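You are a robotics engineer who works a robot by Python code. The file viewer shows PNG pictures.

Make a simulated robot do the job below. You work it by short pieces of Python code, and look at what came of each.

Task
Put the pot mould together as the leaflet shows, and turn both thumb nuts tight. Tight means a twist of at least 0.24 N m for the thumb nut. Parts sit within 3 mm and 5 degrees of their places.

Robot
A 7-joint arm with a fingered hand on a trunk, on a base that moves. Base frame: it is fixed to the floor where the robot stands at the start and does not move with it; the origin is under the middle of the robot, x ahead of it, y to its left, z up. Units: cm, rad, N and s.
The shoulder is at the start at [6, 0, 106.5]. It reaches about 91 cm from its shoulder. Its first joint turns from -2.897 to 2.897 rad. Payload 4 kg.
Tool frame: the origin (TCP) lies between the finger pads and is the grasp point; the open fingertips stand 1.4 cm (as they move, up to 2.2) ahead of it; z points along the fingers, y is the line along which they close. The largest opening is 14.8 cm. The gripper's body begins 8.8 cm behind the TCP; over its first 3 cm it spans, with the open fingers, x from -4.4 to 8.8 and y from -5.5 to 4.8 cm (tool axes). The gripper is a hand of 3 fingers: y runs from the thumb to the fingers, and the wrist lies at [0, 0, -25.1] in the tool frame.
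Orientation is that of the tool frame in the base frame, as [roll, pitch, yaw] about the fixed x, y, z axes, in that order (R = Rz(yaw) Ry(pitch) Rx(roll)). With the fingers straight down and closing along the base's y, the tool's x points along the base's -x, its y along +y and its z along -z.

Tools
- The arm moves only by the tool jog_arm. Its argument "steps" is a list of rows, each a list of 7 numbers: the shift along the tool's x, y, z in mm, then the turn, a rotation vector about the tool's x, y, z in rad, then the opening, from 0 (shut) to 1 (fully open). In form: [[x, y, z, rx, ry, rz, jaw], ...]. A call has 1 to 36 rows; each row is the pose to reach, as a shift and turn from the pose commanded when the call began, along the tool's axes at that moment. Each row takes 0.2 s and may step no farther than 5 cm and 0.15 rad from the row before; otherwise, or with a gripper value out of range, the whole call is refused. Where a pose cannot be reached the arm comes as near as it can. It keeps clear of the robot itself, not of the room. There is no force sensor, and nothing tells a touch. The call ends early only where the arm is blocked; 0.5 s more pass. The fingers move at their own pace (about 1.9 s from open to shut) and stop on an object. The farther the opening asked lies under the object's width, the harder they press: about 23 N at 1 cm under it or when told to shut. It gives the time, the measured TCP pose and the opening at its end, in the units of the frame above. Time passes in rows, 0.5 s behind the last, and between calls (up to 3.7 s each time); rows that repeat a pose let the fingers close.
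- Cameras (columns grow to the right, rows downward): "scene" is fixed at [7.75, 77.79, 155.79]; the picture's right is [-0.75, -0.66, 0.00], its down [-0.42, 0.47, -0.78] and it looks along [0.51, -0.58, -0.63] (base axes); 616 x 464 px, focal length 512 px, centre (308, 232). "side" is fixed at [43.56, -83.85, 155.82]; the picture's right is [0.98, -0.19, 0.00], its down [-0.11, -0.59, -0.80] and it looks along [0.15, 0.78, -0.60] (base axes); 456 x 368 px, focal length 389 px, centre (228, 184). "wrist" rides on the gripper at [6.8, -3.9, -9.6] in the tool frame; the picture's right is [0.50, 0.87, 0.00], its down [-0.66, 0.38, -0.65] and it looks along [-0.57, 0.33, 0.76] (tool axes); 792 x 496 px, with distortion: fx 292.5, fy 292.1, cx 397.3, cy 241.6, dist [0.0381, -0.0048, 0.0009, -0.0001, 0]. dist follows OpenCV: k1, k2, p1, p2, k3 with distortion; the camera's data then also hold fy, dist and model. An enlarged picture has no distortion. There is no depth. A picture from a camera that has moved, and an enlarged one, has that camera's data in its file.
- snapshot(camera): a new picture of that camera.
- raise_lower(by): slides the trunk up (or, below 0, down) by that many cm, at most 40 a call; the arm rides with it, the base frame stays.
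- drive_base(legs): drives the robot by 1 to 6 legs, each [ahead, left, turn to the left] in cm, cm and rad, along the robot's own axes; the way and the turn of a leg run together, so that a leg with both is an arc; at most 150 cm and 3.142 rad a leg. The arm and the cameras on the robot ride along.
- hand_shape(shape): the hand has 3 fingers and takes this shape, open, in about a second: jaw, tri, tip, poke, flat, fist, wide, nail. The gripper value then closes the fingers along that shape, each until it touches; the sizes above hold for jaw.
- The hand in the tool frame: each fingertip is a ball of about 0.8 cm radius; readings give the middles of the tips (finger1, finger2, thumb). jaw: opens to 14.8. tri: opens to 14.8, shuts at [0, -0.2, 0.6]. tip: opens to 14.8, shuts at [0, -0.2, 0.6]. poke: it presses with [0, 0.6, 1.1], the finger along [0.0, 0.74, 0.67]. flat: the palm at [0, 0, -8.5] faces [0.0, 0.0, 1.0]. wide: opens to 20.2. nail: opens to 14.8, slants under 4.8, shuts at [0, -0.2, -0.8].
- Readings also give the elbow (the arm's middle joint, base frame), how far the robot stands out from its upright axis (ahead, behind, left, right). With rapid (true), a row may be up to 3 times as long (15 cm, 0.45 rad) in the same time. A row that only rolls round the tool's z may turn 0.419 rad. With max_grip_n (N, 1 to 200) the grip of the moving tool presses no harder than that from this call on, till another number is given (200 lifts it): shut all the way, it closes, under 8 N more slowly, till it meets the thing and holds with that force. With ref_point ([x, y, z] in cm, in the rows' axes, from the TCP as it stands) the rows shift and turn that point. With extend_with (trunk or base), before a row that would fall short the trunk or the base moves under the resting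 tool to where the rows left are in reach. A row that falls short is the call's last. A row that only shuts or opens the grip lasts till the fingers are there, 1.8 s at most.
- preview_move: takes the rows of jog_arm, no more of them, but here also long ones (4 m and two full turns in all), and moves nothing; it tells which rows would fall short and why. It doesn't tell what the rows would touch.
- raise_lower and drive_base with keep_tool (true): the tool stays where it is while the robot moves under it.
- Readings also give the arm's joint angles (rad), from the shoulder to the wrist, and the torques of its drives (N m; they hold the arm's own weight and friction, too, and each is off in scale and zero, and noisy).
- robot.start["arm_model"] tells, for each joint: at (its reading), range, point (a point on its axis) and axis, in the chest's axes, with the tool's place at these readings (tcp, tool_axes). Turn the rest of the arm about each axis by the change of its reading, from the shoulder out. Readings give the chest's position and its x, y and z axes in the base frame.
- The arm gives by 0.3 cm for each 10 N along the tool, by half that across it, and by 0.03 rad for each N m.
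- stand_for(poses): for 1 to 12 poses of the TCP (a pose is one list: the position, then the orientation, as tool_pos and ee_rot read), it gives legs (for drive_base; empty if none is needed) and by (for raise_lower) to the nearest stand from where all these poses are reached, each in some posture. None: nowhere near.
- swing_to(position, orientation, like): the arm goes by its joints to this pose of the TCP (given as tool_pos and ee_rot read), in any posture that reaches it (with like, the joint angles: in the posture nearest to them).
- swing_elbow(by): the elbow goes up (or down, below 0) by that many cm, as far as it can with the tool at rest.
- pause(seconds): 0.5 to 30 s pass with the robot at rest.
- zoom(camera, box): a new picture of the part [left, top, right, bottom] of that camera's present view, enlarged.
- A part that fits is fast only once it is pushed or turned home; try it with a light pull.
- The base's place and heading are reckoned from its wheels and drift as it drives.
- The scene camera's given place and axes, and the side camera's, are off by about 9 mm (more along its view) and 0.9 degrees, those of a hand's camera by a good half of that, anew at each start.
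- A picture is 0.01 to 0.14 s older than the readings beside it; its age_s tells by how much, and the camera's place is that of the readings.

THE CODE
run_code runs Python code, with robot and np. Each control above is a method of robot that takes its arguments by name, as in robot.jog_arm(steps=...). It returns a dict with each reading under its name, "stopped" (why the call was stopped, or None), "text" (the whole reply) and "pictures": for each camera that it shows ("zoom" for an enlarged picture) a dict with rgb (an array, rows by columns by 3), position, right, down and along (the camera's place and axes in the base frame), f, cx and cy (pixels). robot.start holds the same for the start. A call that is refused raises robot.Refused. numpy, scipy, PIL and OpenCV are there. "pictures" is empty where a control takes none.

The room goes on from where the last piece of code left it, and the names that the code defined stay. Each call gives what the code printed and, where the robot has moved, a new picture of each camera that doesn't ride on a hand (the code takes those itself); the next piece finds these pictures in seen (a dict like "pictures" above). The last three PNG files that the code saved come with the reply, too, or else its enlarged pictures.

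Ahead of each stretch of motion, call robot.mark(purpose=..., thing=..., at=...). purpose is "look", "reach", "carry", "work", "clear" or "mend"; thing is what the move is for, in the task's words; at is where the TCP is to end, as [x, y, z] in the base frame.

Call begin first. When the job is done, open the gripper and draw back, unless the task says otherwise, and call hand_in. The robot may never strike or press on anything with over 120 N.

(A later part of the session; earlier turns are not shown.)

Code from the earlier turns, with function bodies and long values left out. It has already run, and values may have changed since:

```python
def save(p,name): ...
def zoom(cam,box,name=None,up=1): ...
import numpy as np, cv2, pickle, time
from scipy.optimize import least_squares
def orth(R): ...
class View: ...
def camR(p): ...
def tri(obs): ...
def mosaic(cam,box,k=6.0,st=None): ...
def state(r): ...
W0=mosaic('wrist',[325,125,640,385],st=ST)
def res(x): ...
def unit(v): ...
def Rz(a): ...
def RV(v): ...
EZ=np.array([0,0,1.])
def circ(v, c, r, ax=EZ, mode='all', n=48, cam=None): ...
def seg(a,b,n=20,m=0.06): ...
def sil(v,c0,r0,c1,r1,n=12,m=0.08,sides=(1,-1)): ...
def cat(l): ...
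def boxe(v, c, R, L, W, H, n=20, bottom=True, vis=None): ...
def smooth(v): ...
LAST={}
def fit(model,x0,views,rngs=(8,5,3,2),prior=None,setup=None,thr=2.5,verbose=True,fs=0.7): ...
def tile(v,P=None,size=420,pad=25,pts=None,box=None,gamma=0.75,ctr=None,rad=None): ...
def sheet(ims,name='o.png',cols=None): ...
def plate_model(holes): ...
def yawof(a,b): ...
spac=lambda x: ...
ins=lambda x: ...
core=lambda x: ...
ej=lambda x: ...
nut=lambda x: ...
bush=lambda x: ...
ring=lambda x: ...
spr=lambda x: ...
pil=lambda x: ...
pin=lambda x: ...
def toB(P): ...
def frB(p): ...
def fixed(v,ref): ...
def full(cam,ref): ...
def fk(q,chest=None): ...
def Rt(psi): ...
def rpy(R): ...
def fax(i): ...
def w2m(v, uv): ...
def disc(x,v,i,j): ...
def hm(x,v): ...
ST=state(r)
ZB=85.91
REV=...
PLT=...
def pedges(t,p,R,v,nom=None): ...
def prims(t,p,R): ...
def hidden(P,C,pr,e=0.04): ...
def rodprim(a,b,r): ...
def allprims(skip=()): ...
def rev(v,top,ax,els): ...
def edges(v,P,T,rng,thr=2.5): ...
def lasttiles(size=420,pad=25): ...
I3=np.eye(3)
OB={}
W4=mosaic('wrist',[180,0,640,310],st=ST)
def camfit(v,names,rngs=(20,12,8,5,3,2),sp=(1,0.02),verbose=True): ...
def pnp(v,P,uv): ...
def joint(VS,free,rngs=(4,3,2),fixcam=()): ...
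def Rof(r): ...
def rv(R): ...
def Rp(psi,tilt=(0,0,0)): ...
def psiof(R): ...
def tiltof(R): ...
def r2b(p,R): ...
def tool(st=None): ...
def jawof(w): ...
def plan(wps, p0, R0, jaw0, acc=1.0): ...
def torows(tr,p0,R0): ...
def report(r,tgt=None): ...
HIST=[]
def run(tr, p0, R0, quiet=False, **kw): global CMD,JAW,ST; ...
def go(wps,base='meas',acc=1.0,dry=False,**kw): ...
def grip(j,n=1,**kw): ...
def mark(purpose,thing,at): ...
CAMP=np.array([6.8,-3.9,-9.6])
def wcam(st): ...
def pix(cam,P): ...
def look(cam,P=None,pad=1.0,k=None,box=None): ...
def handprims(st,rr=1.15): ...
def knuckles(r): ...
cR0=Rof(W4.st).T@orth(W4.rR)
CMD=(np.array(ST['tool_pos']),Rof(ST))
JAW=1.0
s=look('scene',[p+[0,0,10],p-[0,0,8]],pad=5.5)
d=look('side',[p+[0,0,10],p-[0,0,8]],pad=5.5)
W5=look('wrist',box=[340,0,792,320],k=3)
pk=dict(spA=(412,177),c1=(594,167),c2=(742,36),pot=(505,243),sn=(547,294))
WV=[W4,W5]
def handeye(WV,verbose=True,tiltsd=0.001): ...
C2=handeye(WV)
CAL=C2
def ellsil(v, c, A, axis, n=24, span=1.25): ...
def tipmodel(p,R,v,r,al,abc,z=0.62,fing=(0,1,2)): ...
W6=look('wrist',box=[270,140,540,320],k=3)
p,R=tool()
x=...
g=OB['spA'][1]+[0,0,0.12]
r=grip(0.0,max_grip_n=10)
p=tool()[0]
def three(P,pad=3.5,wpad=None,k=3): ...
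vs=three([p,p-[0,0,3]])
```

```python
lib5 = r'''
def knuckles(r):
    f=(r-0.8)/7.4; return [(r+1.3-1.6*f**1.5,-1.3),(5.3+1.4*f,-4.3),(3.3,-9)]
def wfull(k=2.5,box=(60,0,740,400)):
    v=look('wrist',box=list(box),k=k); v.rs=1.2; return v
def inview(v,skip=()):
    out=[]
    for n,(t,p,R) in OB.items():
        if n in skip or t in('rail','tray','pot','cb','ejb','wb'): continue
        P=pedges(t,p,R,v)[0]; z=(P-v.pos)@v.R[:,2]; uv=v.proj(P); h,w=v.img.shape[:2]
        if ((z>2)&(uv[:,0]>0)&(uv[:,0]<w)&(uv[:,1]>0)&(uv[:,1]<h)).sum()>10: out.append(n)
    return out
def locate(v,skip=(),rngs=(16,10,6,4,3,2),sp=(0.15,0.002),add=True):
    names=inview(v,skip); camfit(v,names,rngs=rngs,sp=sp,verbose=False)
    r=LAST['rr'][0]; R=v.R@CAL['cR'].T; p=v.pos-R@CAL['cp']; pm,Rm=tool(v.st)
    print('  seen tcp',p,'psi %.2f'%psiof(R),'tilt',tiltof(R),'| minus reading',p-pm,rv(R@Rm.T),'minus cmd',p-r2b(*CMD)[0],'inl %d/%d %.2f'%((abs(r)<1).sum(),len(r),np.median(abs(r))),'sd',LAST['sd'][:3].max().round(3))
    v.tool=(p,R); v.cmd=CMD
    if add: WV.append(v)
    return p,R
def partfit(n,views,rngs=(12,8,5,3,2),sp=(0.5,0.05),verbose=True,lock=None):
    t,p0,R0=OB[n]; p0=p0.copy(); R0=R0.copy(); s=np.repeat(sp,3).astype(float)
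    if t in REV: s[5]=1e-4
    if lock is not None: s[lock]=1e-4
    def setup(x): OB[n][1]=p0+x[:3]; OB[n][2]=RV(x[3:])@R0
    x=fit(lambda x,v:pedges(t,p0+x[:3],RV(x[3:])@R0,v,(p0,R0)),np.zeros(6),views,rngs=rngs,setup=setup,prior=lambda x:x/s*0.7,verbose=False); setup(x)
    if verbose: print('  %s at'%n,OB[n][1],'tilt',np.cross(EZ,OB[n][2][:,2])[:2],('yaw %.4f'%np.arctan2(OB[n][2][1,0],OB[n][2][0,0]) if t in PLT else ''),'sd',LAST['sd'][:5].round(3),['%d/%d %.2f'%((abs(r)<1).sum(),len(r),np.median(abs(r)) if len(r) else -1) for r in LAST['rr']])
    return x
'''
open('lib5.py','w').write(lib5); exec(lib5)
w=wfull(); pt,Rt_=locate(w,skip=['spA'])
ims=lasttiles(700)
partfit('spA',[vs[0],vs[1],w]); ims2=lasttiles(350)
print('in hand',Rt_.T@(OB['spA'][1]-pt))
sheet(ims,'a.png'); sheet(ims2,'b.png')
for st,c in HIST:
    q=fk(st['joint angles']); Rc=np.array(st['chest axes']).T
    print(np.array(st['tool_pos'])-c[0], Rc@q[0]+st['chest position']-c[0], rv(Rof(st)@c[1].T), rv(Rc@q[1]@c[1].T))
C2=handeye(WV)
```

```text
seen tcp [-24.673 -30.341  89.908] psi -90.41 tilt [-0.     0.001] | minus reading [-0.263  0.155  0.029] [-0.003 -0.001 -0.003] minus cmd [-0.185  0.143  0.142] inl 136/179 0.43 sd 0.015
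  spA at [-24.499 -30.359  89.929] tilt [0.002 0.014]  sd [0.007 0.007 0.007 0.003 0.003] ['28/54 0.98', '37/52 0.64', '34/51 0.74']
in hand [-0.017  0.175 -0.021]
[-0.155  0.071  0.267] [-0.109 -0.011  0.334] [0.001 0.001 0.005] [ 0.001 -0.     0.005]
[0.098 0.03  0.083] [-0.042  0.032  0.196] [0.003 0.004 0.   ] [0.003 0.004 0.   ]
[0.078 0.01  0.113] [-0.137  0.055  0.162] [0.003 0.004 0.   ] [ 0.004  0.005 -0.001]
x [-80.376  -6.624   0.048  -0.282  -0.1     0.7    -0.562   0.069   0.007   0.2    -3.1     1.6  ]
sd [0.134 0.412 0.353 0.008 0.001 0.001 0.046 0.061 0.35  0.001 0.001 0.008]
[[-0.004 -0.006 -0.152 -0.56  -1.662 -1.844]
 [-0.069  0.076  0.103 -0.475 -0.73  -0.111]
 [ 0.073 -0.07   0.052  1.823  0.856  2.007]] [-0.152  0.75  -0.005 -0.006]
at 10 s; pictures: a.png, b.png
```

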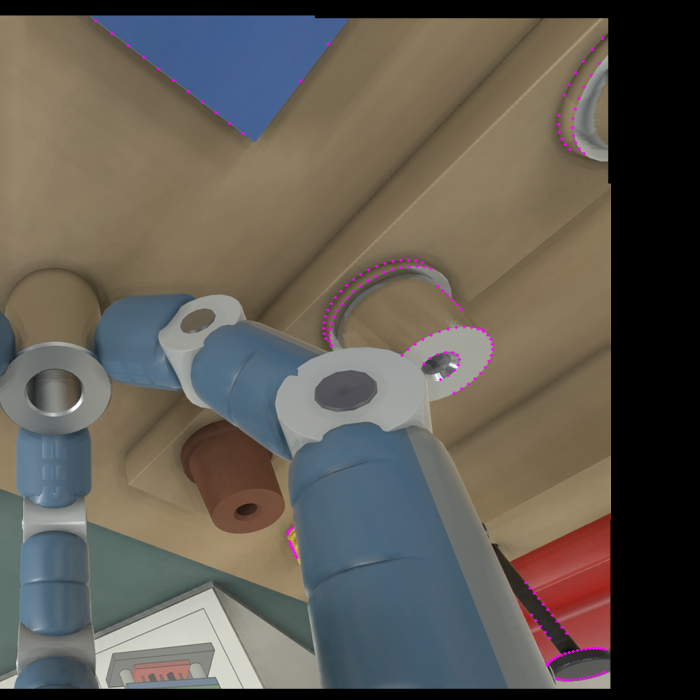

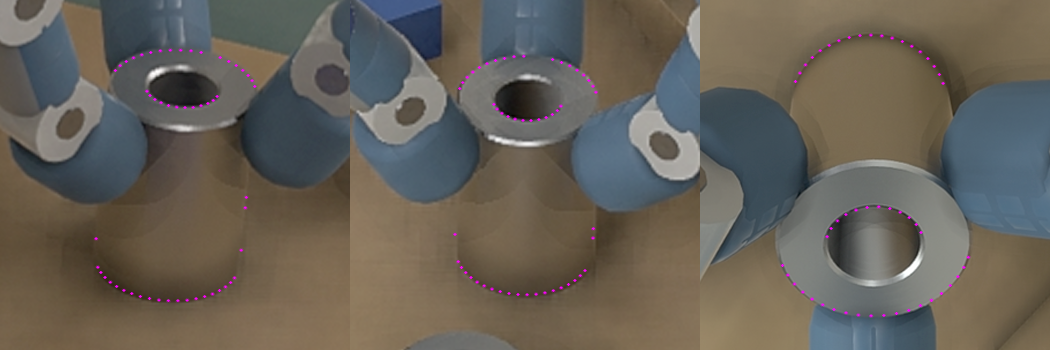

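```python
src=open('lib4.py').read().replace("v[-1]=min(v[-1],0.15)","v=np.minimum(v,0.06+1.1*(s[-1]-s))")
open('lib4.py','w').write(src); _h=HIST; exec(src); HIST=_h; exec(lib5)
CAL=C2; CAL['cp']=CAL['cp']+[0.03,-0.09,0]   # fingertip and held-part evidence
def retool(v):
    R=v.R@CAL['cR'].T; v.tool=(v.pos-R@CAL['cp'],R); return v.tool
CAL['t']=CAL['t']+np.mean([retool(v)[0]-tool(v.st)[0] for v in WV[1:]],0)
pt,Rt_=retool(WV[-1]); print(pt,tool()[0])
HELD=None
def hold(n,pt,Rt):
    global HELD; HELD=(n,Rt.T@(OB[n][1]-pt),Rt.T@OB[n][2]); print('  in hand',HELD[1],'tilt',(HELD[2][:,2])[:2])
def upd(pt,Rt):
    n,a,B=HELD; OB[n][1]=pt+Rt@a; OB[n][2]=Rt@B
hold('spA',pt,Rt_)
h=np.array([0,-8.6,104.7])-Rp(-90)@HELD[1]*[1,1,0]
mark('carry','spacer',[0,-8.6,91.9])
go([dict(p=pt+[0,0,7],r=4),dict(p=h+[-5,-4.5,1.5],r=5),dict(p=h+[0,0,0.8],r=1),dict(p=h,R=Rp(-90))])
upd(*tool())
w=wfull(); pt,Rt_=locate(w,skip=['spA']); upd(pt,Rt_); ims=lasttiles(700)
P=[OB['spA'][1],OB['spA'][1]-[0,0,8]]
s=look('scene',P,pad=2); d=look('side',P,pad=2)
partfit('spA',[s,d,w]); hold('spA',pt,Rt_)
sheet(ims,'a.png'); sheet(lasttiles(400,60),'b.png')
```

```text
[-24.505 -30.364  89.909] [-24.435 -30.421  89.874]
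  in hand [ 0.004  0.006 -0.02 ] tilt [-0.002  0.013]
t=14.1 tcp [ -0.222  -8.471 104.59 ] psi -89.93 tilt [0. 0.] w=2.34 q7=-0.41 | off cmd [-0.105  0.079  0.013] [0.004 0.003 0.002]
  seen tcp [ -0.053  -7.962 104.619] psi -89.97 tilt [-0.002  0.002] | minus reading [0.169 0.508 0.028] [-0.002  0.002 -0.001] minus cmd [0.063 0.587 0.041] inl 594/665 0.28 sd 0.014
  spA at [  0.021  -7.963 104.733] tilt [0.01  0.011]  sd [0.007 0.008 0.006 0.003 0.002] ['39/55 0.60', '33/50 0.74', '44/52 0.40']
  in hand [-0.001  0.074 -0.114] tilt [-0.012  0.009]
at 14 s; pictures: scene, side, a.png, b.png
```

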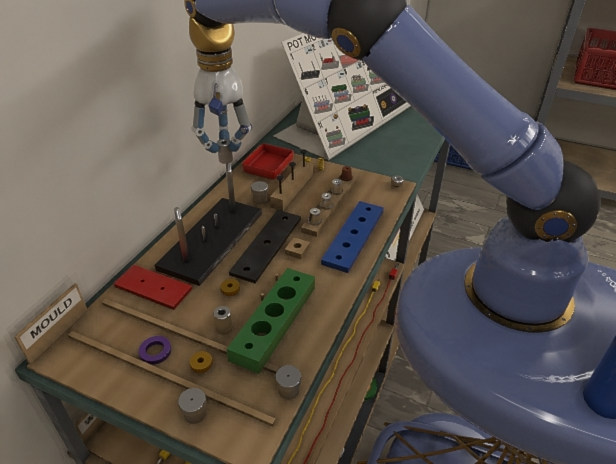

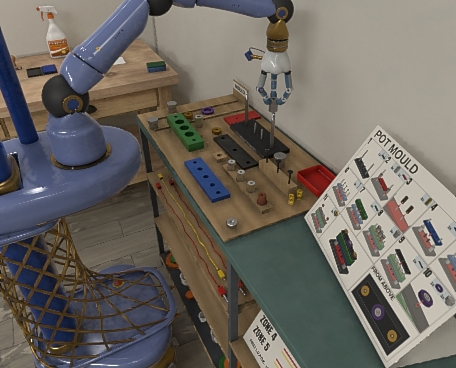

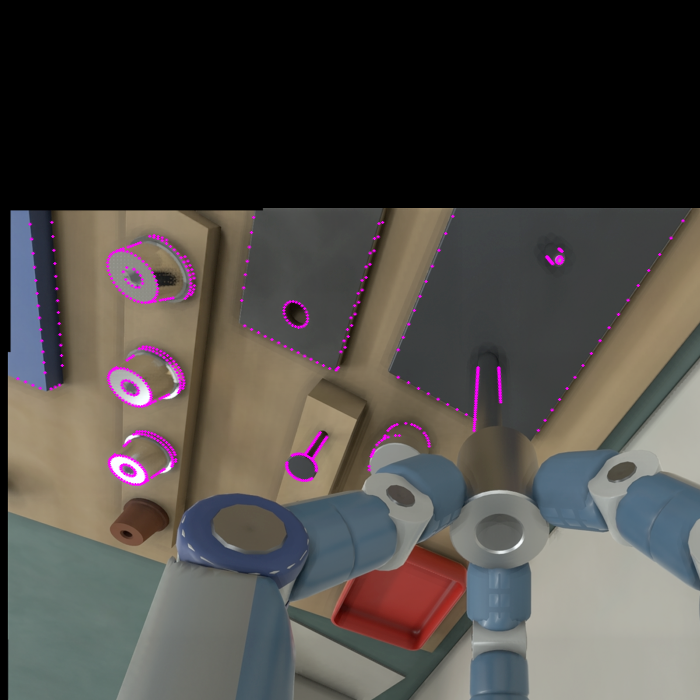

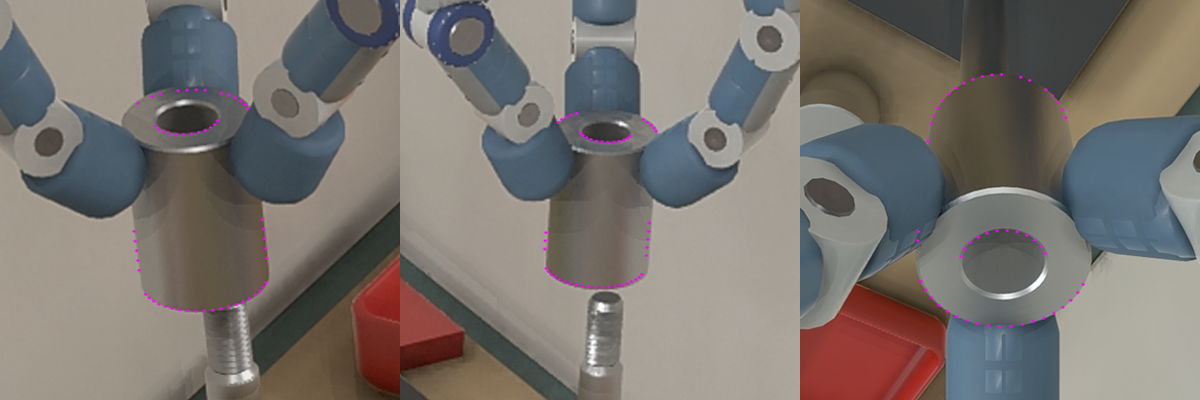

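```python
def handeye(WV,verbose=True):
    def un(x): return Rz(x[3])@RV([x[4],x[5],0]),x[:3],CAMP+x[6:9],RV(x[9:12])@cR0
    def res(x):
        R,t,cp,cR=un(x); r=[x[4:6]/0.002,(x[6:9]-[-0.52,0.0,0.05])/[0.04,0.04,0.05],x[9:12]/0.008]
        for v in WV:
            Rm=R@Rof(v.st); pm=R@np.array(v.st['tool_pos'])+t; k=3 if v is W4 else 1
            r+=[(pm+Rm@cp-v.pos)/0.08/k,rv(Rm@cR@v.R.T)/0.0015]
        return np.concatenate(r)
    o=least_squares(res,np.r_[CAL['t'],rv(CAL['R'])[2],np.zeros(8)],loss='soft_l1',f_scale=2)
    if verbose: print('x',np.round(o.x,4)*np.r_[1,1,1,1e3,1e3,1e3,1,1,1,1e3,1e3,1e3]); print((o.fun[8:].reshape(-1,6)*np.r_[0.08,0.08,0.08,1.5,1.5,1.5])[-int(verbose):])
    return dict(zip(('R','t','cp','cR'),un(o.x)))
CAL=handeye(WV,5)
pt,Rt_=retool(WV[-1]); hold('spA',pt,Rt_)
def goseen(wps,acc=1.0,**kw):
    # rows from the pose that the cameras showed last
    global POSE
    tr=plan(wps,POSE[0],POSE[1],JAW,acc); r=run(tr,POSE[0],POSE[1],**kw); POSE=(tr[-1][0],tr[-1][1])
    if HELD: upd(*POSE)
    return r
def toolfor(top,R):
    # tool pose that puts the held part's top middle at 'top' with axes R
    n,a,B=HELD; Rt=R@B.T; return np.asarray(top,float)-Rt@a,Rt
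def upright(n):
    R=OB[n][2]; return RV(np.cross(R[:,2],EZ))@R
POSE=(pt,Rt_)
Ru=upright('spA')
p1,R1=toolfor([0,-8.6,104.45],Ru); p2,_=toolfor([0,-8.6,102.4],Ru)
goseen([dict(p=p1,R=R1,r=0.3,v=0.6),dict(p=p2,v=0.8)])
def check(n,depth=4,pad=2,size=400,wr=True,rngs=(12,8,5,3,2),skip=(),show=True):
    global POSE,VV
    w=wfull(); pt,Rt=locate(w,skip=[n]+list(skip)); POSE=(pt,Rt)
    if HELD: upd(pt,Rt)
    t,p,R=OB[n]
    P=[p,p-[0,0,depth]] if t in REV else [p+R[:,0]*k*PLT[t][0]/2-[0,0,z] for k in(-1,1) for z in(0,depth)]
    VV=[look('scene',P,pad=pad),look('side',P,pad=pad),w]
    partfit(n,VV if wr else VV[:2],rngs=rngs)
    if HELD: hold(n,pt,Rt)
    if show: sheet(lasttiles(size,50),'b.png')
check('spA',8)
```

```text
x [ -80.47    -6.947    0.104 -276.3     -1.2      1.8     -0.517    0.002    0.05    -0.7     -3.4      7.3  ]
[[ 0.031  0.005 -0.069 -0.421 -0.516 -2.02 ]
 [ 0.01   0.167  0.059 -1.508 -0.28  -0.287]
 [ 0.146  0.022  0.007  0.777  1.315  1.829]
 [-0.215 -0.282 -0.043  1.344 -1.485  0.651]]
  in hand [-0.012  0.069 -0.076] tilt [-0.012  0.008]
t=15.6 tcp [ -0.013  -9.036 102.361] psi -89.72 tilt [-0.01  -0.012] w=2.34 q7=-0.45 | off cmd [ 0.137 -0.096  0.095] [ 0.004  0.001 -0.   ]
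  seen tcp [  0.074  -8.709 102.385] psi -89.66 tilt [-0.01  -0.009] | minus reading [0.087 0.327 0.024] [-0.     0.003  0.001] minus cmd [0.224 0.231 0.12 ] inl 548/624 0.30 sd 0.013
  spA at [  0.145  -8.697 102.484] tilt [0.013 0.01 ]  sd [0.007 0.007 0.007 0.003 0.003] ['26/49 0.98', '35/51 0.63', '41/47 0.40']
  in hand [ 0.01   0.072 -0.098] tilt [-0.022  0.019]
at 16 s; pictures: scene, side, b.png
```

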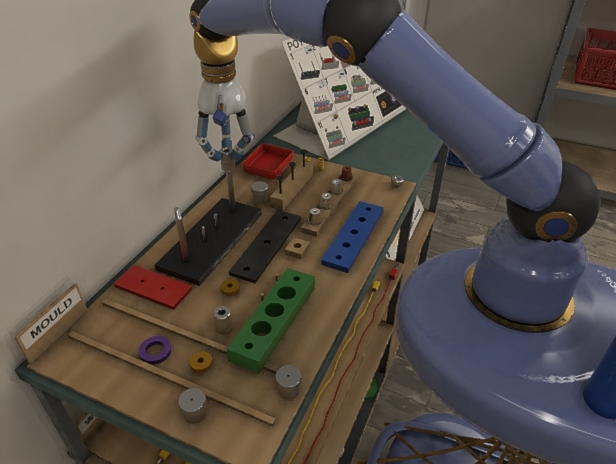

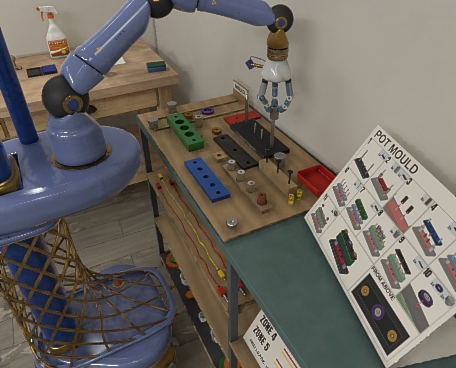

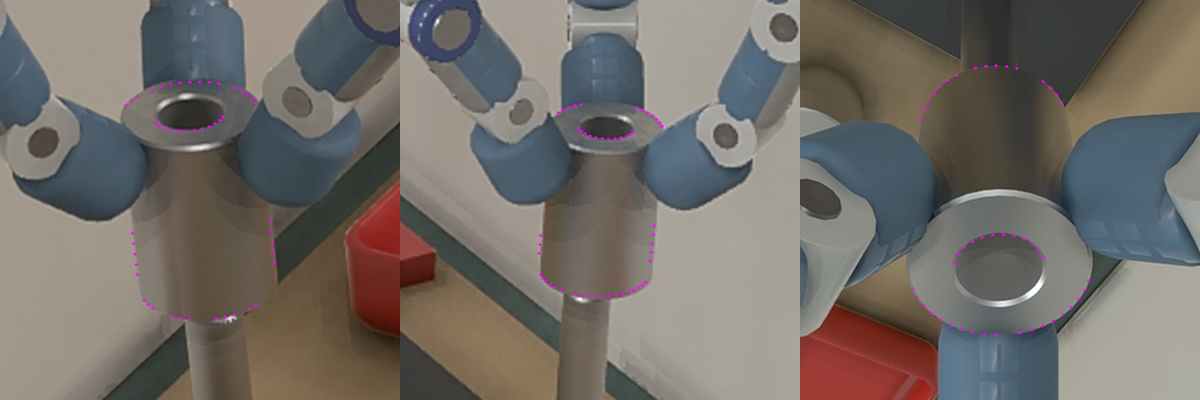

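```python
pt,Rt_=POSE
sh=np.array([-0.12,0.07,0]); top=OB['spA'][1]
goseen([dict(p=pt+sh+[0,0,-0.5],R=Rp(-90,(-0.005,-0.005,0)),v=0.6,r=0.2),dict(p=pt+sh+[0,0,-1.8],v=0.7),dict(p=np.r_[(pt+sh)[:2],91.85],v=2)])
check('spA',4)
print(ST['joint torques'],ST['fingertips'])
```

```text
t=18.0 tcp [-0.261 -8.812 91.861] psi -89.89 tilt [-0.009 -0.009] w=2.35 q7=-0.48 | off cmd [-0.03   0.102  0.131] [0.001 0.    0.003]
  seen tcp [-0.121 -8.677 91.832] psi -89.86 tilt [-0.007 -0.009] | minus reading [ 0.14   0.135 -0.029] [0.002 0.    0.001] minus cmd [0.11  0.237 0.102] inl 213/238 0.35 sd 0.007
  spA at [ 0.042 -8.659 91.837] tilt [0.009 0.018]  sd [0.007 0.008 0.009 0.002 0.002] ['31/43 0.76', '48/50 0.82', '31/44 0.28']
  in hand [ 0.018  0.163 -0.004] tilt [-0.016  0.027]
[-0.03, -14.24, -5.64, -5.24, -0.05, 0.0, 0.0] [[1.73, 1.08, 0.57], [-1.57, 1.06, 0.64], [0.02, -1.78, 0.48]]
at 18 s; pictures: scene, side, b.png
```

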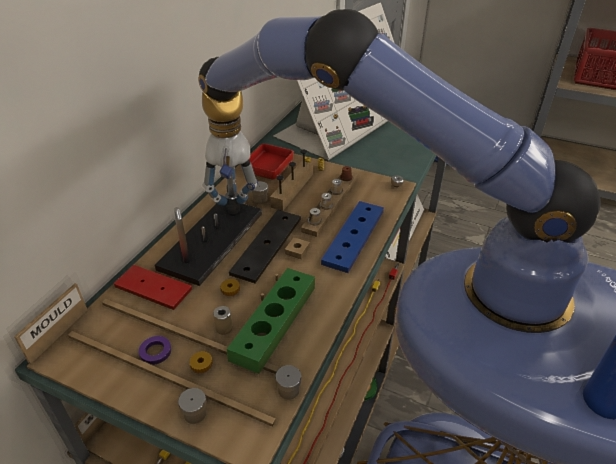

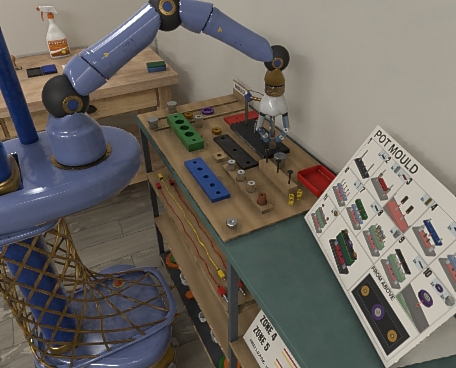

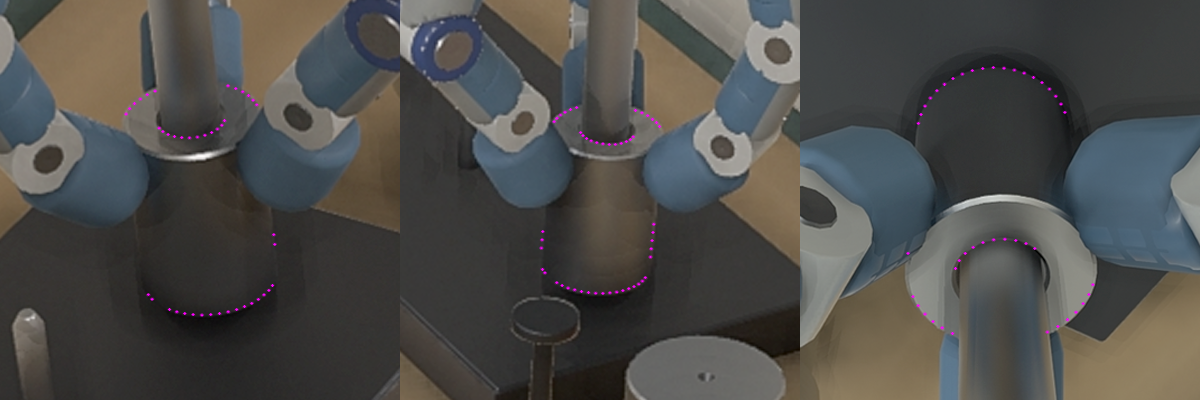

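```python
Kw=np.array([[292.5,0,397.3],[0,292.1,241.6],[0,0,1]]); Dw=np.array([0.0381,-0.0048,0.0009,-0.0001,0])
def wray(uv):
    n=cv2.undistortPoints(np.array([[uv]],float),Kw,Dw)[0,0]; return CAL['cR']@np.r_[n,1]
def onfinger(uv,i,w):
    er,et=fax(i); s=np.sign(CAL['cp']@et); d=wray(uv); t=(s*w-CAL['cp']@et)/(d@et); P=CAL['cp']+t*d; return np.array([P@er,P[2]])
for nm,a in [('open',[(703,210),(659,120),(126,211),(153,123)]),('r3.26',[(628,215),(530,167),(181,216),(300,185)])]:
    print(nm,onfinger(a[0],0,.84),onfinger(a[1],0,.81),onfinger(a[2],2,.98),onfinger(a[3],2,.81))
w=robot.snapshot(camera='wrist'); save(w['pictures']['wrist'],'w.png')
p=POSE[0]
s=look('scene',[p+[0,0,12],p],pad=8); d=look('side',[p+[0,0,12],p],pad=8)
sheet([tile(v,ctr=p+[0,0,5.5],rad=11,size=600) for v in(s,d)],'a.png')
```

```text
open [ 6.757 -4.9  ] [ 7.893 -1.679] [ 6.691 -4.959] [ 7.985 -1.759]
r3.26 [ 5.82  -4.396] [ 4.873 -1.166] [ 5.967 -4.619] [ 4.23  -1.609]
at 18 s; pictures: w.png, a.png
```

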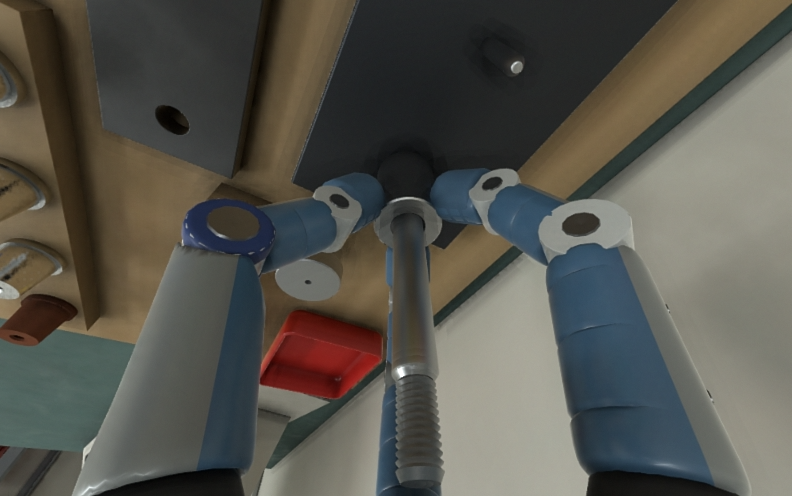

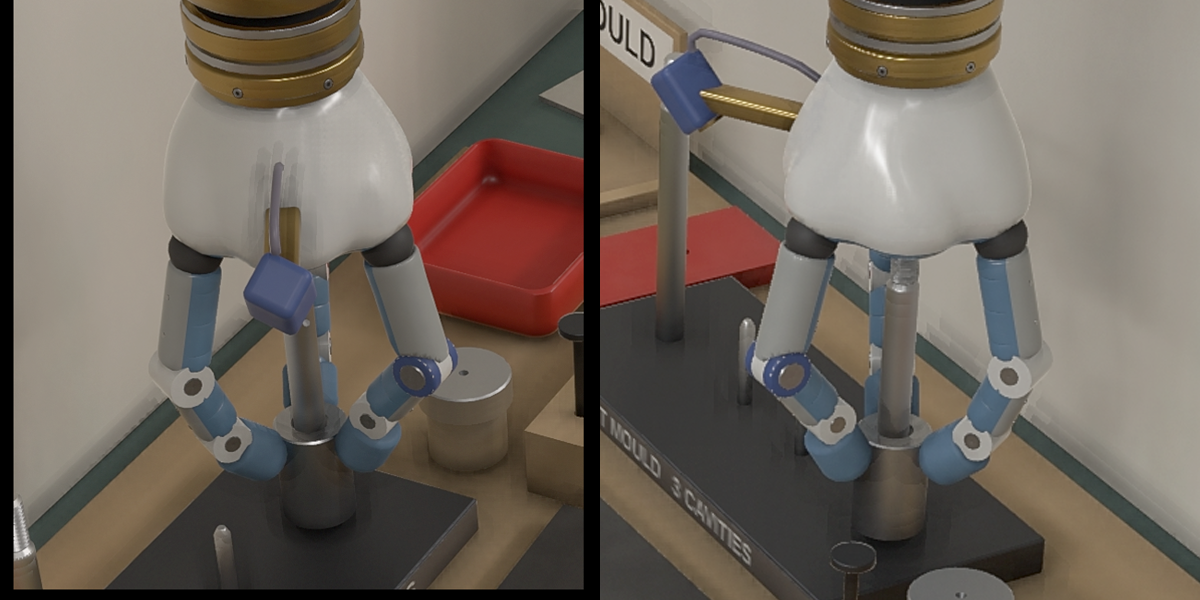

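```python
a=[(581,224),(491,183),(231,221),(338,201)]
Kf,Df,Kt,Dt=onfinger(a[0],0,.84),onfinger(a[1],0,.81),onfinger(a[2],2,.98),onfinger(a[3],2,.81); print(Kf,Df,Kt,Dt)
def untile(v,ctr,rad,size,uv):
    c=v.proj(ctr); r=rad*v.f/((np.asarray(ctr)-v.pos)@v.R[:,2]); return c-r+np.array(uv)*2*r/size
for nm,a_,b_ in [('cam',(279,292),(86,91)),('wire',(276,252),(93,38))]:
    P,e=tri([(s,untile(s,p+[0,0,5.5],11,600,a_)),(d,untile(d,p+[0,0,5.5],11,600,b_))]); print(nm,POSE[1].T@(P-POSE[0]),e)
lib6 = r'''
FR=[0.8,1.95,3.26,8.2]
FT={0:np.array([[4.75,-4.0,2.75,-0.8],[*Kf,*Df],[5.82,-4.40,4.87,-1.17],[6.76,-4.9,7.89,-1.68]]),2:np.array([[4.8,-4.1,2.2,-1.3],[*Kt,*Dt],[5.97,-4.62,4.23,-1.61],[6.69,-4.96,7.99,-1.76]])}
def fingerpts(i,r):
    T=FT[2 if i==2 else 0]; k=[np.interp(r,FR,T[:,c]) for c in range(4)]; er,et=fax(i)
    D=er*k[2]+EZ*k[3]; tip=er*r+EZ*0.62; tip=tip+unit(D-tip)*0.25
    return [tip,D,er*k[0]+EZ*k[1],er*3.3-EZ*9.2]
def spheres(r):
    r=np.broadcast_to(r,3); C=[];Rr=[];N=[]
    for i in range(3):
        K=fingerpts(i,r[i])
        for j,(rad,n) in enumerate([(1.0,5),(0.95,6),(1.0,8)]):
            for t in np.linspace(0,1,n): C.append(K[j]+(K[j+1]-K[j])*t); Rr.append(rad); N.append('f%d.%d'%(i,j))
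        C.append(K[2]);Rr.append(1.25);N.append('k%d'%i)
    for z in(-9.5,-11.5):
        for rr,n in((0,1),(1.2,6),(2.4,12),(3.7,24)):
            for a in np.arange(n)*2*np.pi/n: C.append([rr*np.cos(a),rr*np.sin(a),z]);Rr.append(1.0);N.append('palm')
    C.append(CAMC);Rr.append(1.75);N.append('cam')
    for t in(0.5,0.65,0.8): C.append(CAMC*[t,t,1]);Rr.append(0.7);N.append('arm')
    return np.array(C,float),np.array(Rr),N
def sdf(P,q):
    o=(P-q[1])@q[2]
    if q[0]=='box': d=np.abs(o-[0,0,-q[5]/2])-np.array(q[3:6])/2
    else: d=np.stack([np.hypot(o[:,0],o[:,1])-q[5],np.abs(o[:,2]+(q[3]+q[4])/2)-(q[4]-q[3])/2],1)
    return np.linalg.norm(np.maximum(d,0),axis=1)+np.minimum(d.max(1),0)
_a=np.array([-9.1,-40.4,85.4]);_x=unit(np.array([-20.06,-81.08,85.4])-_a);_y=np.array([5.54,-44.17,111.8])-_a;_y=unit(_y-_x*(_y@_x))
EXTRA={'wall':('box',np.array([16.7,0,200.]),np.eye(3),10,300,200),'board':('box',np.array([-11,0,ZB]),np.eye(3),42,77,5),
 'leaflet':('box',_a+_x*21+_y*15.2+np.cross(_x,_y)*0.6,np.stack([_x,_y,np.cross(_x,_y)],1),42.4,30.6,1.2),'sign':('box',np.array([10.3,31,93.]),np.eye(3),0.8,15,7),
 'peg1':('cyl',np.array([-17.17,4.58,87.3]),np.eye(3),0,1.4,0.32),'peg2':('cyl',np.array([-17.17,10.17,87.3]),np.eye(3),0,1.4,0.32)}
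def clear(tr,skip=(),n=5,lim=1.5,held=True,r0=None,quiet=False):
    best={}; pr=[(k,q) for k,(t,p,R) in OB.items() if k not in skip and not(HELD and k==HELD[0]) for q in prims(t,p,R)]+[(k,q) for k,q in EXTRA.items() if k not in skip]
    rc=r0; pts=[]
    for i,(p,R,j) in enumerate(tr):
        rt=0.8+7.4*j
        if HELD and held: rt=np.array([np.hypot(*t[:2]) for t in ST['fingertips']])
        rc=rt if rc is None else rc+np.clip(rt-rc,-0.75,0.75)
        C,Rr,N=spheres(rc)
        if HELD and held:
            t=OB[HELD[0]][0]
            if t in REV: H=np.array([[r*np.cos(a),r*np.sin(a),-z] for z0,z1,r in REV[t][1] for z in(z0,z1) for a in np.arange(12)*np.pi/6])
            else: L,W,Hh=PLT[t][:3]; H=np.array([[x,y,-Hh] for x in np.linspace(-L/2,L/2,30) for y in np.linspace(-W/2,W/2,7)])
            C=np.r_[C,HELD[1]+H@HELD[2].T]; Rr=np.r_[Rr,np.zeros(len(H))]; N=N+['held']*len(H)
        W_=p+C@R.T
        for f in ((1/3,2/3,1) if pts else (1,)):
            X=W_ if f==1 else pts[-1]+(W_-pts[-1])*f
            for k,q in pr:
                dd=sdf(X,q)-Rr; m=dd.argmin()
                if dd[m]<best.get(k,(lim,))[0]: best[k]=(dd[m],N[m],i)
        pts.append(W_)
    b=sorted(best.items(),key=lambda kv:kv[1][0])
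    if not quiet: print('  clear (%d rows):'%len(tr),['%s %.2f %s@%d'%(k,*v) for k,v in b[:n]])
    return b[0][1][0] if b else lim
def handprims(st,rr=1.05):
    p,R=tool(st); out=[]
    if POSE is not None and st is ST and np.linalg.norm(POSE[0]-p)<0.7: p,R=POSE
    for i,t in enumerate(st['fingertips']):
        K=fingerpts(i,np.hypot(*t[:2])); K0=K[0]+unit(K[0]-K[1])*0.45
        out+=[rodprim(p+R@K0,p+R@K[1],0.95),rodprim(p+R@(K0+unit(K[0]-K[1])*0.4),p+R@K[1],0.6),rodprim(p+R@K[1],p+R@K[2],rr),rodprim(p+R@K[2],p+R@K[3],rr)]
    out.append(rodprim(p+R@[0,0,-8.6],p+R@[0,0,-28],4.0))
    return out
def off(p):
    # local offset of the seen pose from the commanded one
    X=np.array([v.tool[0] for v in WV[1:]]); Y=np.array([v.tool[0]-r2b(*v.cmd)[0] for v in WV[1:]])
    k=lambda A,B:0.25**2*np.exp(-0.5*((A[:,None]-B[None])**2).sum(-1)/22**2)+0.2**2
    return (k(np.atleast_2d(p),X)@np.linalg.solve(k(X,X)+0.08**2*np.eye(len(X)),Y))[0]
def far(wps,acc=1.0,dry=False,skip=(),**kw):
    # a long move: starts from the seen pose and blends over to the commanded pose plus the local offset
    global POSE
    tr=plan(wps,POSE[0],POSE[1],JAW,acc); r0=np.array([np.hypot(*t[:2]) for t in ST['fingertips']])
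    c=clear(tr,skip=skip,r0=r0)
    if dry: return tr
    pc,Rc=r2b(*CMD); dp=POSE[0]-pc-off(tr[-1][0]); 
    Ro=np.mean([rv(v.tool[1]@r2b(*v.cmd)[1].T) for v in WV[1:]],0); dr=rv(POSE[1]@Rc.T)-Ro
    dist=np.r_[0,np.cumsum([np.linalg.norm(tr[i+1][0]-tr[i][0]) for i in range(len(tr)-1)])]; f=np.clip((dist/dist[-1]-0.25)/0.5,0,1)
    r=run([(p+dp*a,RV(dr*a)@R,j) for (p,R,j),a in zip(tr,f)],POSE[0],POSE[1],**kw); POSE=(tr[-1][0],tr[-1][1])
    if HELD: upd(*POSE)
    return r
def release(w,n=1):
    global HELD
    HELD=None; return grip(jawof(w),n)
'''
open('lib6.py','w').write(lib6)
CAMC=np.array([7.0,-4.2,-10.6]); exec(lib6)
W5.cmd=HIST[0][1]
for v in WV[1:]: retool(v); print(v.tool[0],v.tool[0]-r2b(*v.cmd)[0],rv(v.tool[1]@r2b(*v.cmd)[1].T))
```

```text
[ 5.011 -4.174] [ 3.67  -1.063] [ 5.166 -4.258] [ 2.998 -1.559]
cam [  7.791  -4.579 -11.705] [array([1.9, 2.2]), array([ 1.1, -1.3])]
wire [  7.844  -4.489 -13.504] [array([-4. , -4.9]), array([-2.3,  2.8])]
[-25.17  -30.432  94.146] [-0.14  -0.04   0.197] [0.003 0.001 0.005]
[-24.5   -30.353  89.947] [-0.067 -0.048  0.116] [ 0.003  0.001 -0.002]
[ -0.049  -7.952 104.657] [0.091 0.345 0.059] [0.002 0.004 0.001]
[  0.074  -8.709 102.385] [0.224 0.231 0.12 ] [0.004 0.004 0.001]
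[-0.121 -8.677 91.832] [0.11  0.237 0.102] [0.002 0.    0.003]
at 18 s; pictures: none, as the robot has not moved
```

```python
CAMC=np.array([7.5,-4.45,-11.1])
mark('clear','spacer',POSE[0]+[0,0,10.5])
release(3.9)
OB['spA'][1]=np.array([0,-8.6,91.52]); OB['spA'][2]=I3.copy()
g=OB['spB'][1]+[0,0,0.12]
mark('reach','spacer',g)
p=POSE[0]
far([dict(p=[p[0],p[1],104],r=2.0),dict(p=[-9,7,103],r=6,R=Rp(-90)),dict(p=g+[0,0,6],r=3),dict(p=g+[0,0,2.4])])
def see(skip=(),show=False):
    global POSE,VW
    VW=wfull(); POSE=locate(VW,skip=list(skip)+([HELD[0]] if HELD else []))
    if HELD: upd(*POSE)
    if show: sheet(lasttiles(800),'a.png')
    return POSE
see(show=True)
```

```text
t=19.4 tcp [-0.236 -8.798 91.841] psi -89.89 tilt [-0.01  -0.009] w=3.90 q7=-0.48 | off cmd [-0.006  0.116  0.111] [-0.     0.     0.003]
   tips [[2.35, 1.38, 0.57], [-2.39, 1.37, 0.57], [0.03, -2.66, 0.64]]
  clear (18 rows): ['spA 0.53 f0.0@0', 'PR 1.08 palm@0']
t=23.3 tcp [-14.367  18.815  92.452] psi -89.89 tilt [-0.007 -0.003] w=3.96 q7=0.01 | off cmd [-0.03   0.245  0.157] [-0.004 -0.     0.004]
  seen tcp [-14.485  19.225  92.492] psi -89.90 tilt [-0.005 -0.004] | minus reading [-0.118  0.41   0.04 ] [ 0.002 -0.001 -0.   ] minus cmd [-0.149  0.655  0.197] inl 654/774 0.31 sd 0.005
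at 23 s; pictures: scene, side, a.png
```

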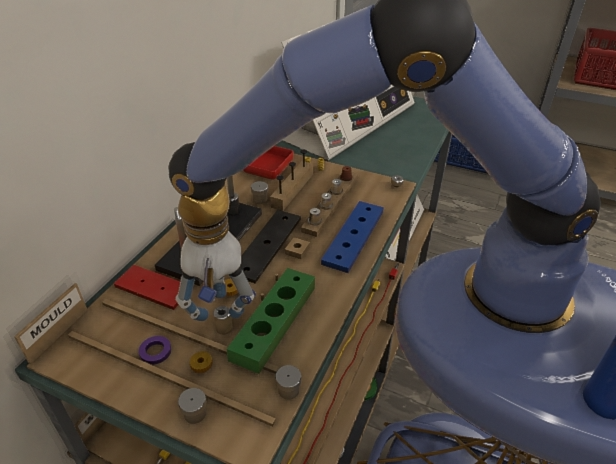

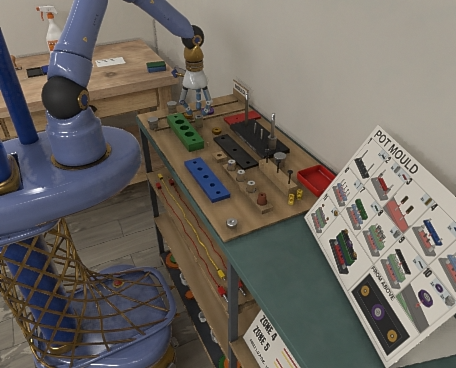

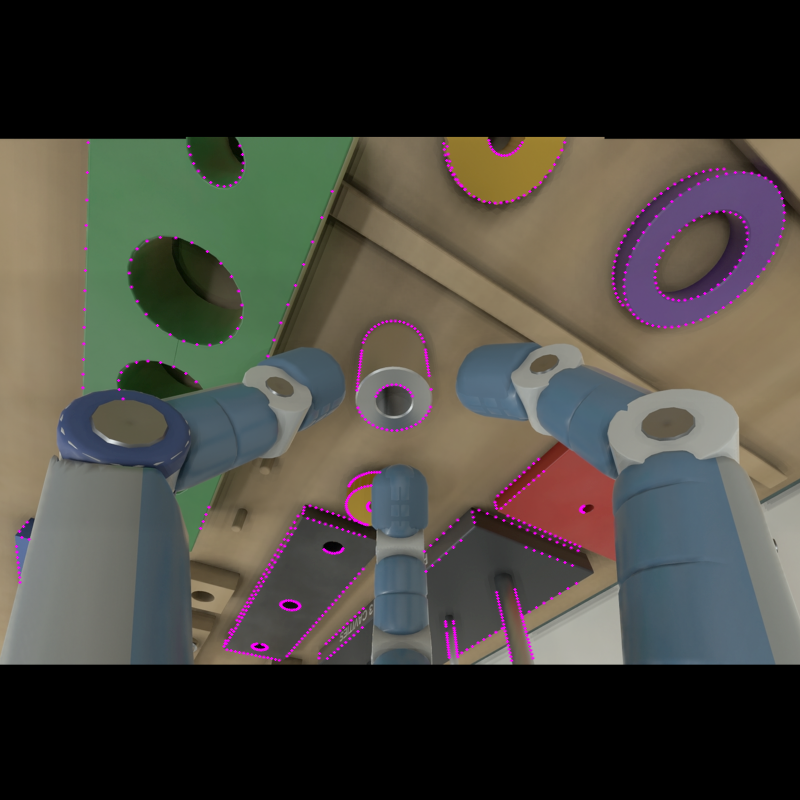

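```python
def r2b(p,R): return CAL['s']*(CAL['R']@np.asarray(p))+CAL['t'],CAL['R']@R
_torows=torows
def torows(tr,p0,R0):
    rows=_torows(tr,p0,R0)
    for r in rows: r[:3]=[x/CAL['s'] for x in r[:3]]
    return rows
def mark(purpose,thing,at): robot.mark(purpose=purpose,thing=thing,at=[float(x) for x in CAL['R'].T@(np.asarray(at,float)-CAL['t'])/CAL['s']])
CP0=np.array([-0.52,0.0,0.05])
def handeye(WV,verbose=True):
    def un(x): return Rz(x[3])@RV([x[4],x[5],0]),x[:3],CAMP+x[6:9],RV(x[9:12])@cR0,x[12]
    def res(x):
        R,t,cp,cR,s=un(x); r=[x[4:6]/0.002,(x[6:9]-CP0)/[0.03,0.03,0.03],x[9:12]/0.008]
        for v in WV:
            Rm=R@Rof(v.st); pm=s*R@np.array(v.st['tool_pos'])+t
            r+=[(pm+Rm@cp-v.pos)/0.07,rv(Rm@cR@v.R.T)/0.0015]
        return np.concatenate(r)
    o=least_squares(res,np.r_[CAL['t'],rv(CAL['R'])[2],np.zeros(8),1],loss='soft_l1',f_scale=2)
    if verbose: print('x',np.round(o.x,4)*np.r_[1,1,1,1e3,1e3,1e3,1,1,1,1e3,1e3,1e3,1]); print((o.fun[8:].reshape(-1,6)*np.r_[0.07,0.07,0.07,1.5,1.5,1.5])[-int(verbose):])
    return dict(zip(('R','t','cp','cR','s'),un(o.x)))
CAL['s']=1.0
CAL=handeye(WV,10)
for v in WV[1:]: retool(v); print(v.tool[0],v.tool[0]-r2b(*v.cmd)[0],rv(v.tool[1]@r2b(*v.cmd)[1].T))
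POSE=WV[-1].tool
```

```text
x [ -81.123   -6.938   -0.838 -273.1     -0.6      1.9     -0.498   -0.001    0.05    -0.4     -3.3     10.4      1.01 ]
[[ 0.059  0.064  0.007 -0.111 -0.513 -1.75 ]
 [-0.051  0.072  0.035 -0.842 -0.039 -0.017]
 [ 0.094 -0.068 -0.059  1.443  1.558  2.1  ]
 [-0.104 -0.084  0.05   2.015 -1.248  0.921]
 [ 0.01  -0.131  0.036  0.816 -2.448 -0.843]
 [-0.024  0.085 -0.015 -1.16   0.209 -0.261]
 [ 0.013  0.034 -0.058 -1.336  1.565  0.309]]
[-25.145 -30.44   94.148] [-0.08   0.048  0.229] [0.002 0.001 0.005]
[-24.476 -30.361  89.949] [-0.013  0.034  0.188] [ 0.002  0.001 -0.002]
[ -0.024  -7.96  104.658] [-0.02   0.14  -0.029] [0.002 0.004 0.001]
[  0.099  -8.717 102.387] [0.111 0.03  0.055] [0.004 0.004 0.001]
[-0.096 -8.686 91.834] [-0.003  0.03   0.141] [0.002 0.    0.003]
[-14.461  19.217  92.494] [-0.032  0.225  0.215] [-0.003 -0.002  0.003]
at 23 s; pictures: none, as the robot has not moved
```

```python
g=OB['spB'][1]+[0,0,0.12]
wp=[dict(p=g+[0,0,1.4],R=Rp(-90),v=1,r=0.7),dict(p=g,v=1.0)]
clear(plan(wp,*POSE,JAW))
goseen(wp)
grip(0.0,max_grip_n=10)
see(skip=['spB']); print('  miss',POSE[0]-g)
hold('spB',*POSE); check('spB',4)
```

```text
clear (5 rows): ['spB 0.45 f2.0@3', 'green 0.63 f2.0@4']
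t=24.6 tcp [-14.282  18.622  89.852] psi -90.22 tilt [0.002 0.001] w=3.96 q7=-0.02 | off cmd [0.07  0.174 0.037] [-0.001 -0.001 -0.001]
t=25.8 tcp [-14.282  18.622  89.832] psi -90.22 tilt [0.002 0.   ] w=2.25 q7=-0.02 | off cmd [0.07  0.174 0.016] [-0.001 -0.002 -0.001]
   tips [[1.68, 1.01, 0.66], [-1.53, 1.01, 0.58], [0.0, -1.87, 0.64]]
  seen tcp [-14.358  18.623  89.841] psi -90.20 tilt [ 0.004 -0.   ] | minus reading [-0.076  0.001  0.009] [ 0.002 -0.     0.   ] minus cmd [-0.006  0.175  0.026] inl 490/567 0.31 sd 0.004
  miss [ 0.019 -0.044 -0.19 ]
  in hand [ 0.044 -0.019 -0.07 ] tilt [0.004 0.   ]
  seen tcp [-14.359  18.623  89.842] psi -90.20 tilt [ 0.004 -0.   ] | minus reading [-0.077  0.001  0.01 ] [ 0.002 -0.001  0.   ] minus cmd [-0.007  0.175  0.026] inl 492/563 0.33 sd 0.004
  spB at [-14.378  18.65   89.955] tilt [0.014 0.008]  sd [0.006 0.006 0.008 0.002 0.002] ['42/50 0.63', '32/47 0.29', '41/52 0.30']
  in hand [ 0.028 -0.019 -0.113] tilt [-0.011  0.008]
at 26 s; pictures: scene, side, b.png
```

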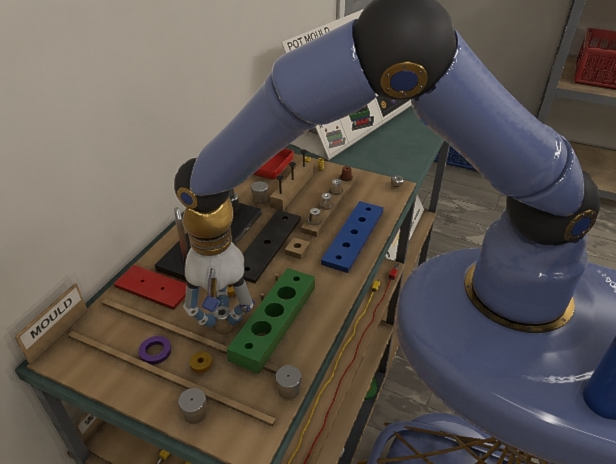

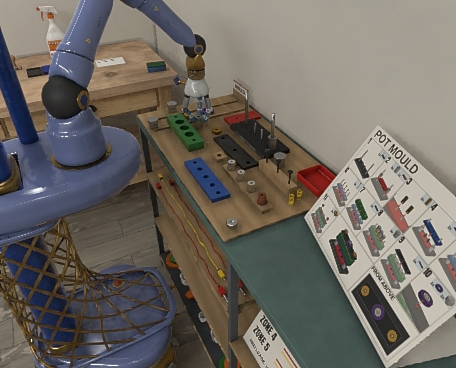

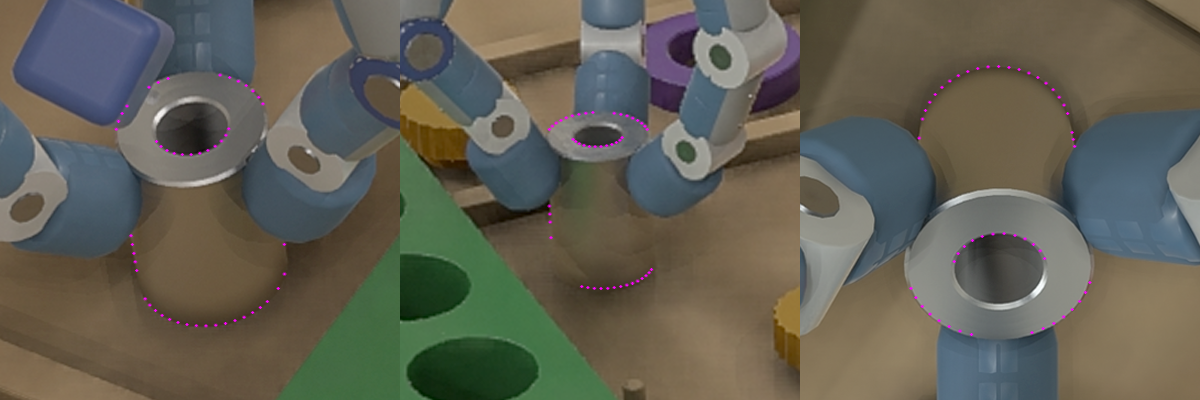

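```python
OB['spB'][2]=I3.copy(); hold('spB',*POSE)
h,Rh=toolfor([0,8.6,104.6],I3); Rh=Rp(-90)
mark('carry','spacer',[0,8.6,91.85])
p=POSE[0]
far([dict(p=p+[0,0,8],r=5),dict(p=h+[-5,3.5,1.5],r=4),dict(p=h+[0,0,0.8],r=1),dict(p=h,R=Rh)])
check('spB',8)
```

```text
in hand [ 0.028 -0.019 -0.113] tilt [0.004 0.   ]
  clear (13 rows): ['board 0.79 held@0', 'PL 1.08 held@12']
t=28.7 tcp [  0.17    8.449 104.558] psi -90.22 tilt [0.004 0.001] w=2.27 q7=-0.11 | off cmd [0.129 0.008 0.137] [ 0.005  0.002 -0.003]
  seen tcp [  0.054   8.584 104.626] psi -90.18 tilt [0.003 0.001] | minus reading [-0.116  0.135  0.068] [-0.001 -0.001  0.001] minus cmd [0.014 0.143 0.205] inl 934/1053 0.28 sd 0.009
  spB at [  0.062   8.573 104.701] tilt [0.017 0.016]  sd [0.008 0.008 0.007 0.003 0.002] ['45/58 0.42', '49/61 0.59', '33/49 0.60']
  in hand [-0.011  0.008 -0.075] tilt [-0.014  0.015]
at 29 s; pictures: scene, side, b.png
```

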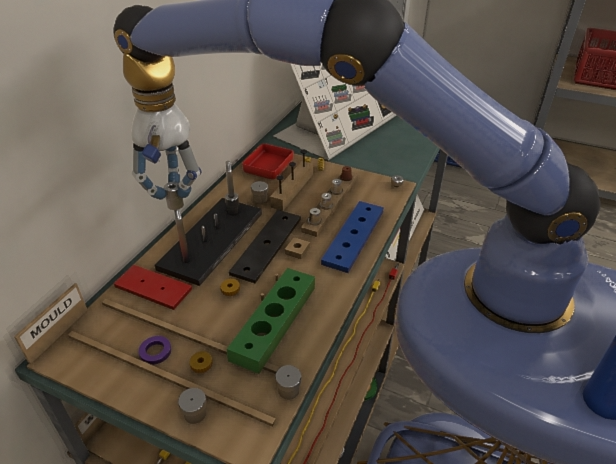

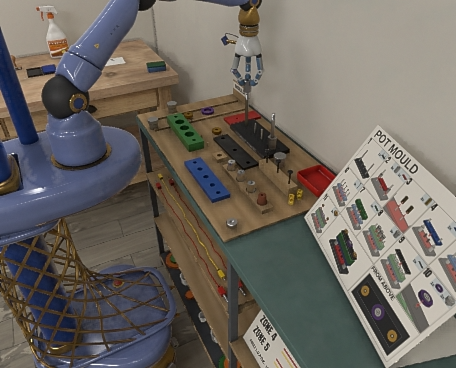

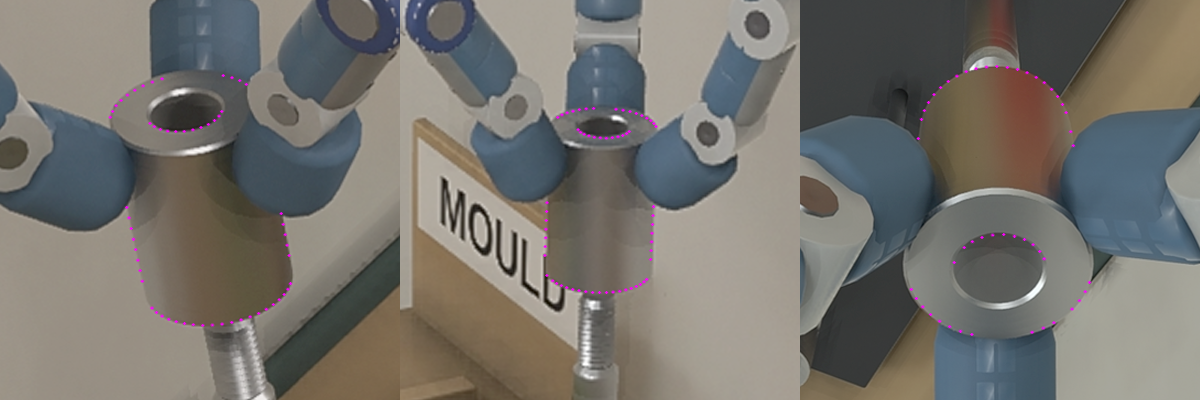

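```python
p=POSE[0]; sh=np.array([-0.03,0.0,0])
goseen([dict(p=p+sh+[0,0,-1.0],v=0.7),dict(p=p+sh+[0,0,-3.2],v=1.0),dict(p=np.r_[(p+sh)[:2],91.85],v=2.2)])
check('spB',4)
```

```text
t=31.4 tcp [ 0.023  8.65  91.844] psi -90.22 tilt [0.002 0.   ] w=2.30 q7=-0.17 | off cmd [-0.003  0.264  0.199] [ 0.003  0.001 -0.003]
  seen tcp [ 0.029  8.573 91.793] psi -90.20 tilt [0.003 0.001] | minus reading [ 0.006 -0.077 -0.051] [0.001 0.    0.   ] minus cmd [0.003 0.187 0.148] inl 470/602 0.44 sd 0.004
  spB at [ 0.002  8.6   91.922] tilt [0.015 0.01 ]  sd [0.009 0.008 0.008 0.002 0.003] ['32/47 0.49', '37/56 0.71', '37/48 0.47']
  in hand [ 0.027 -0.027 -0.129] tilt [-0.012  0.009]
at 31 s; pictures: scene, side, b.png
```

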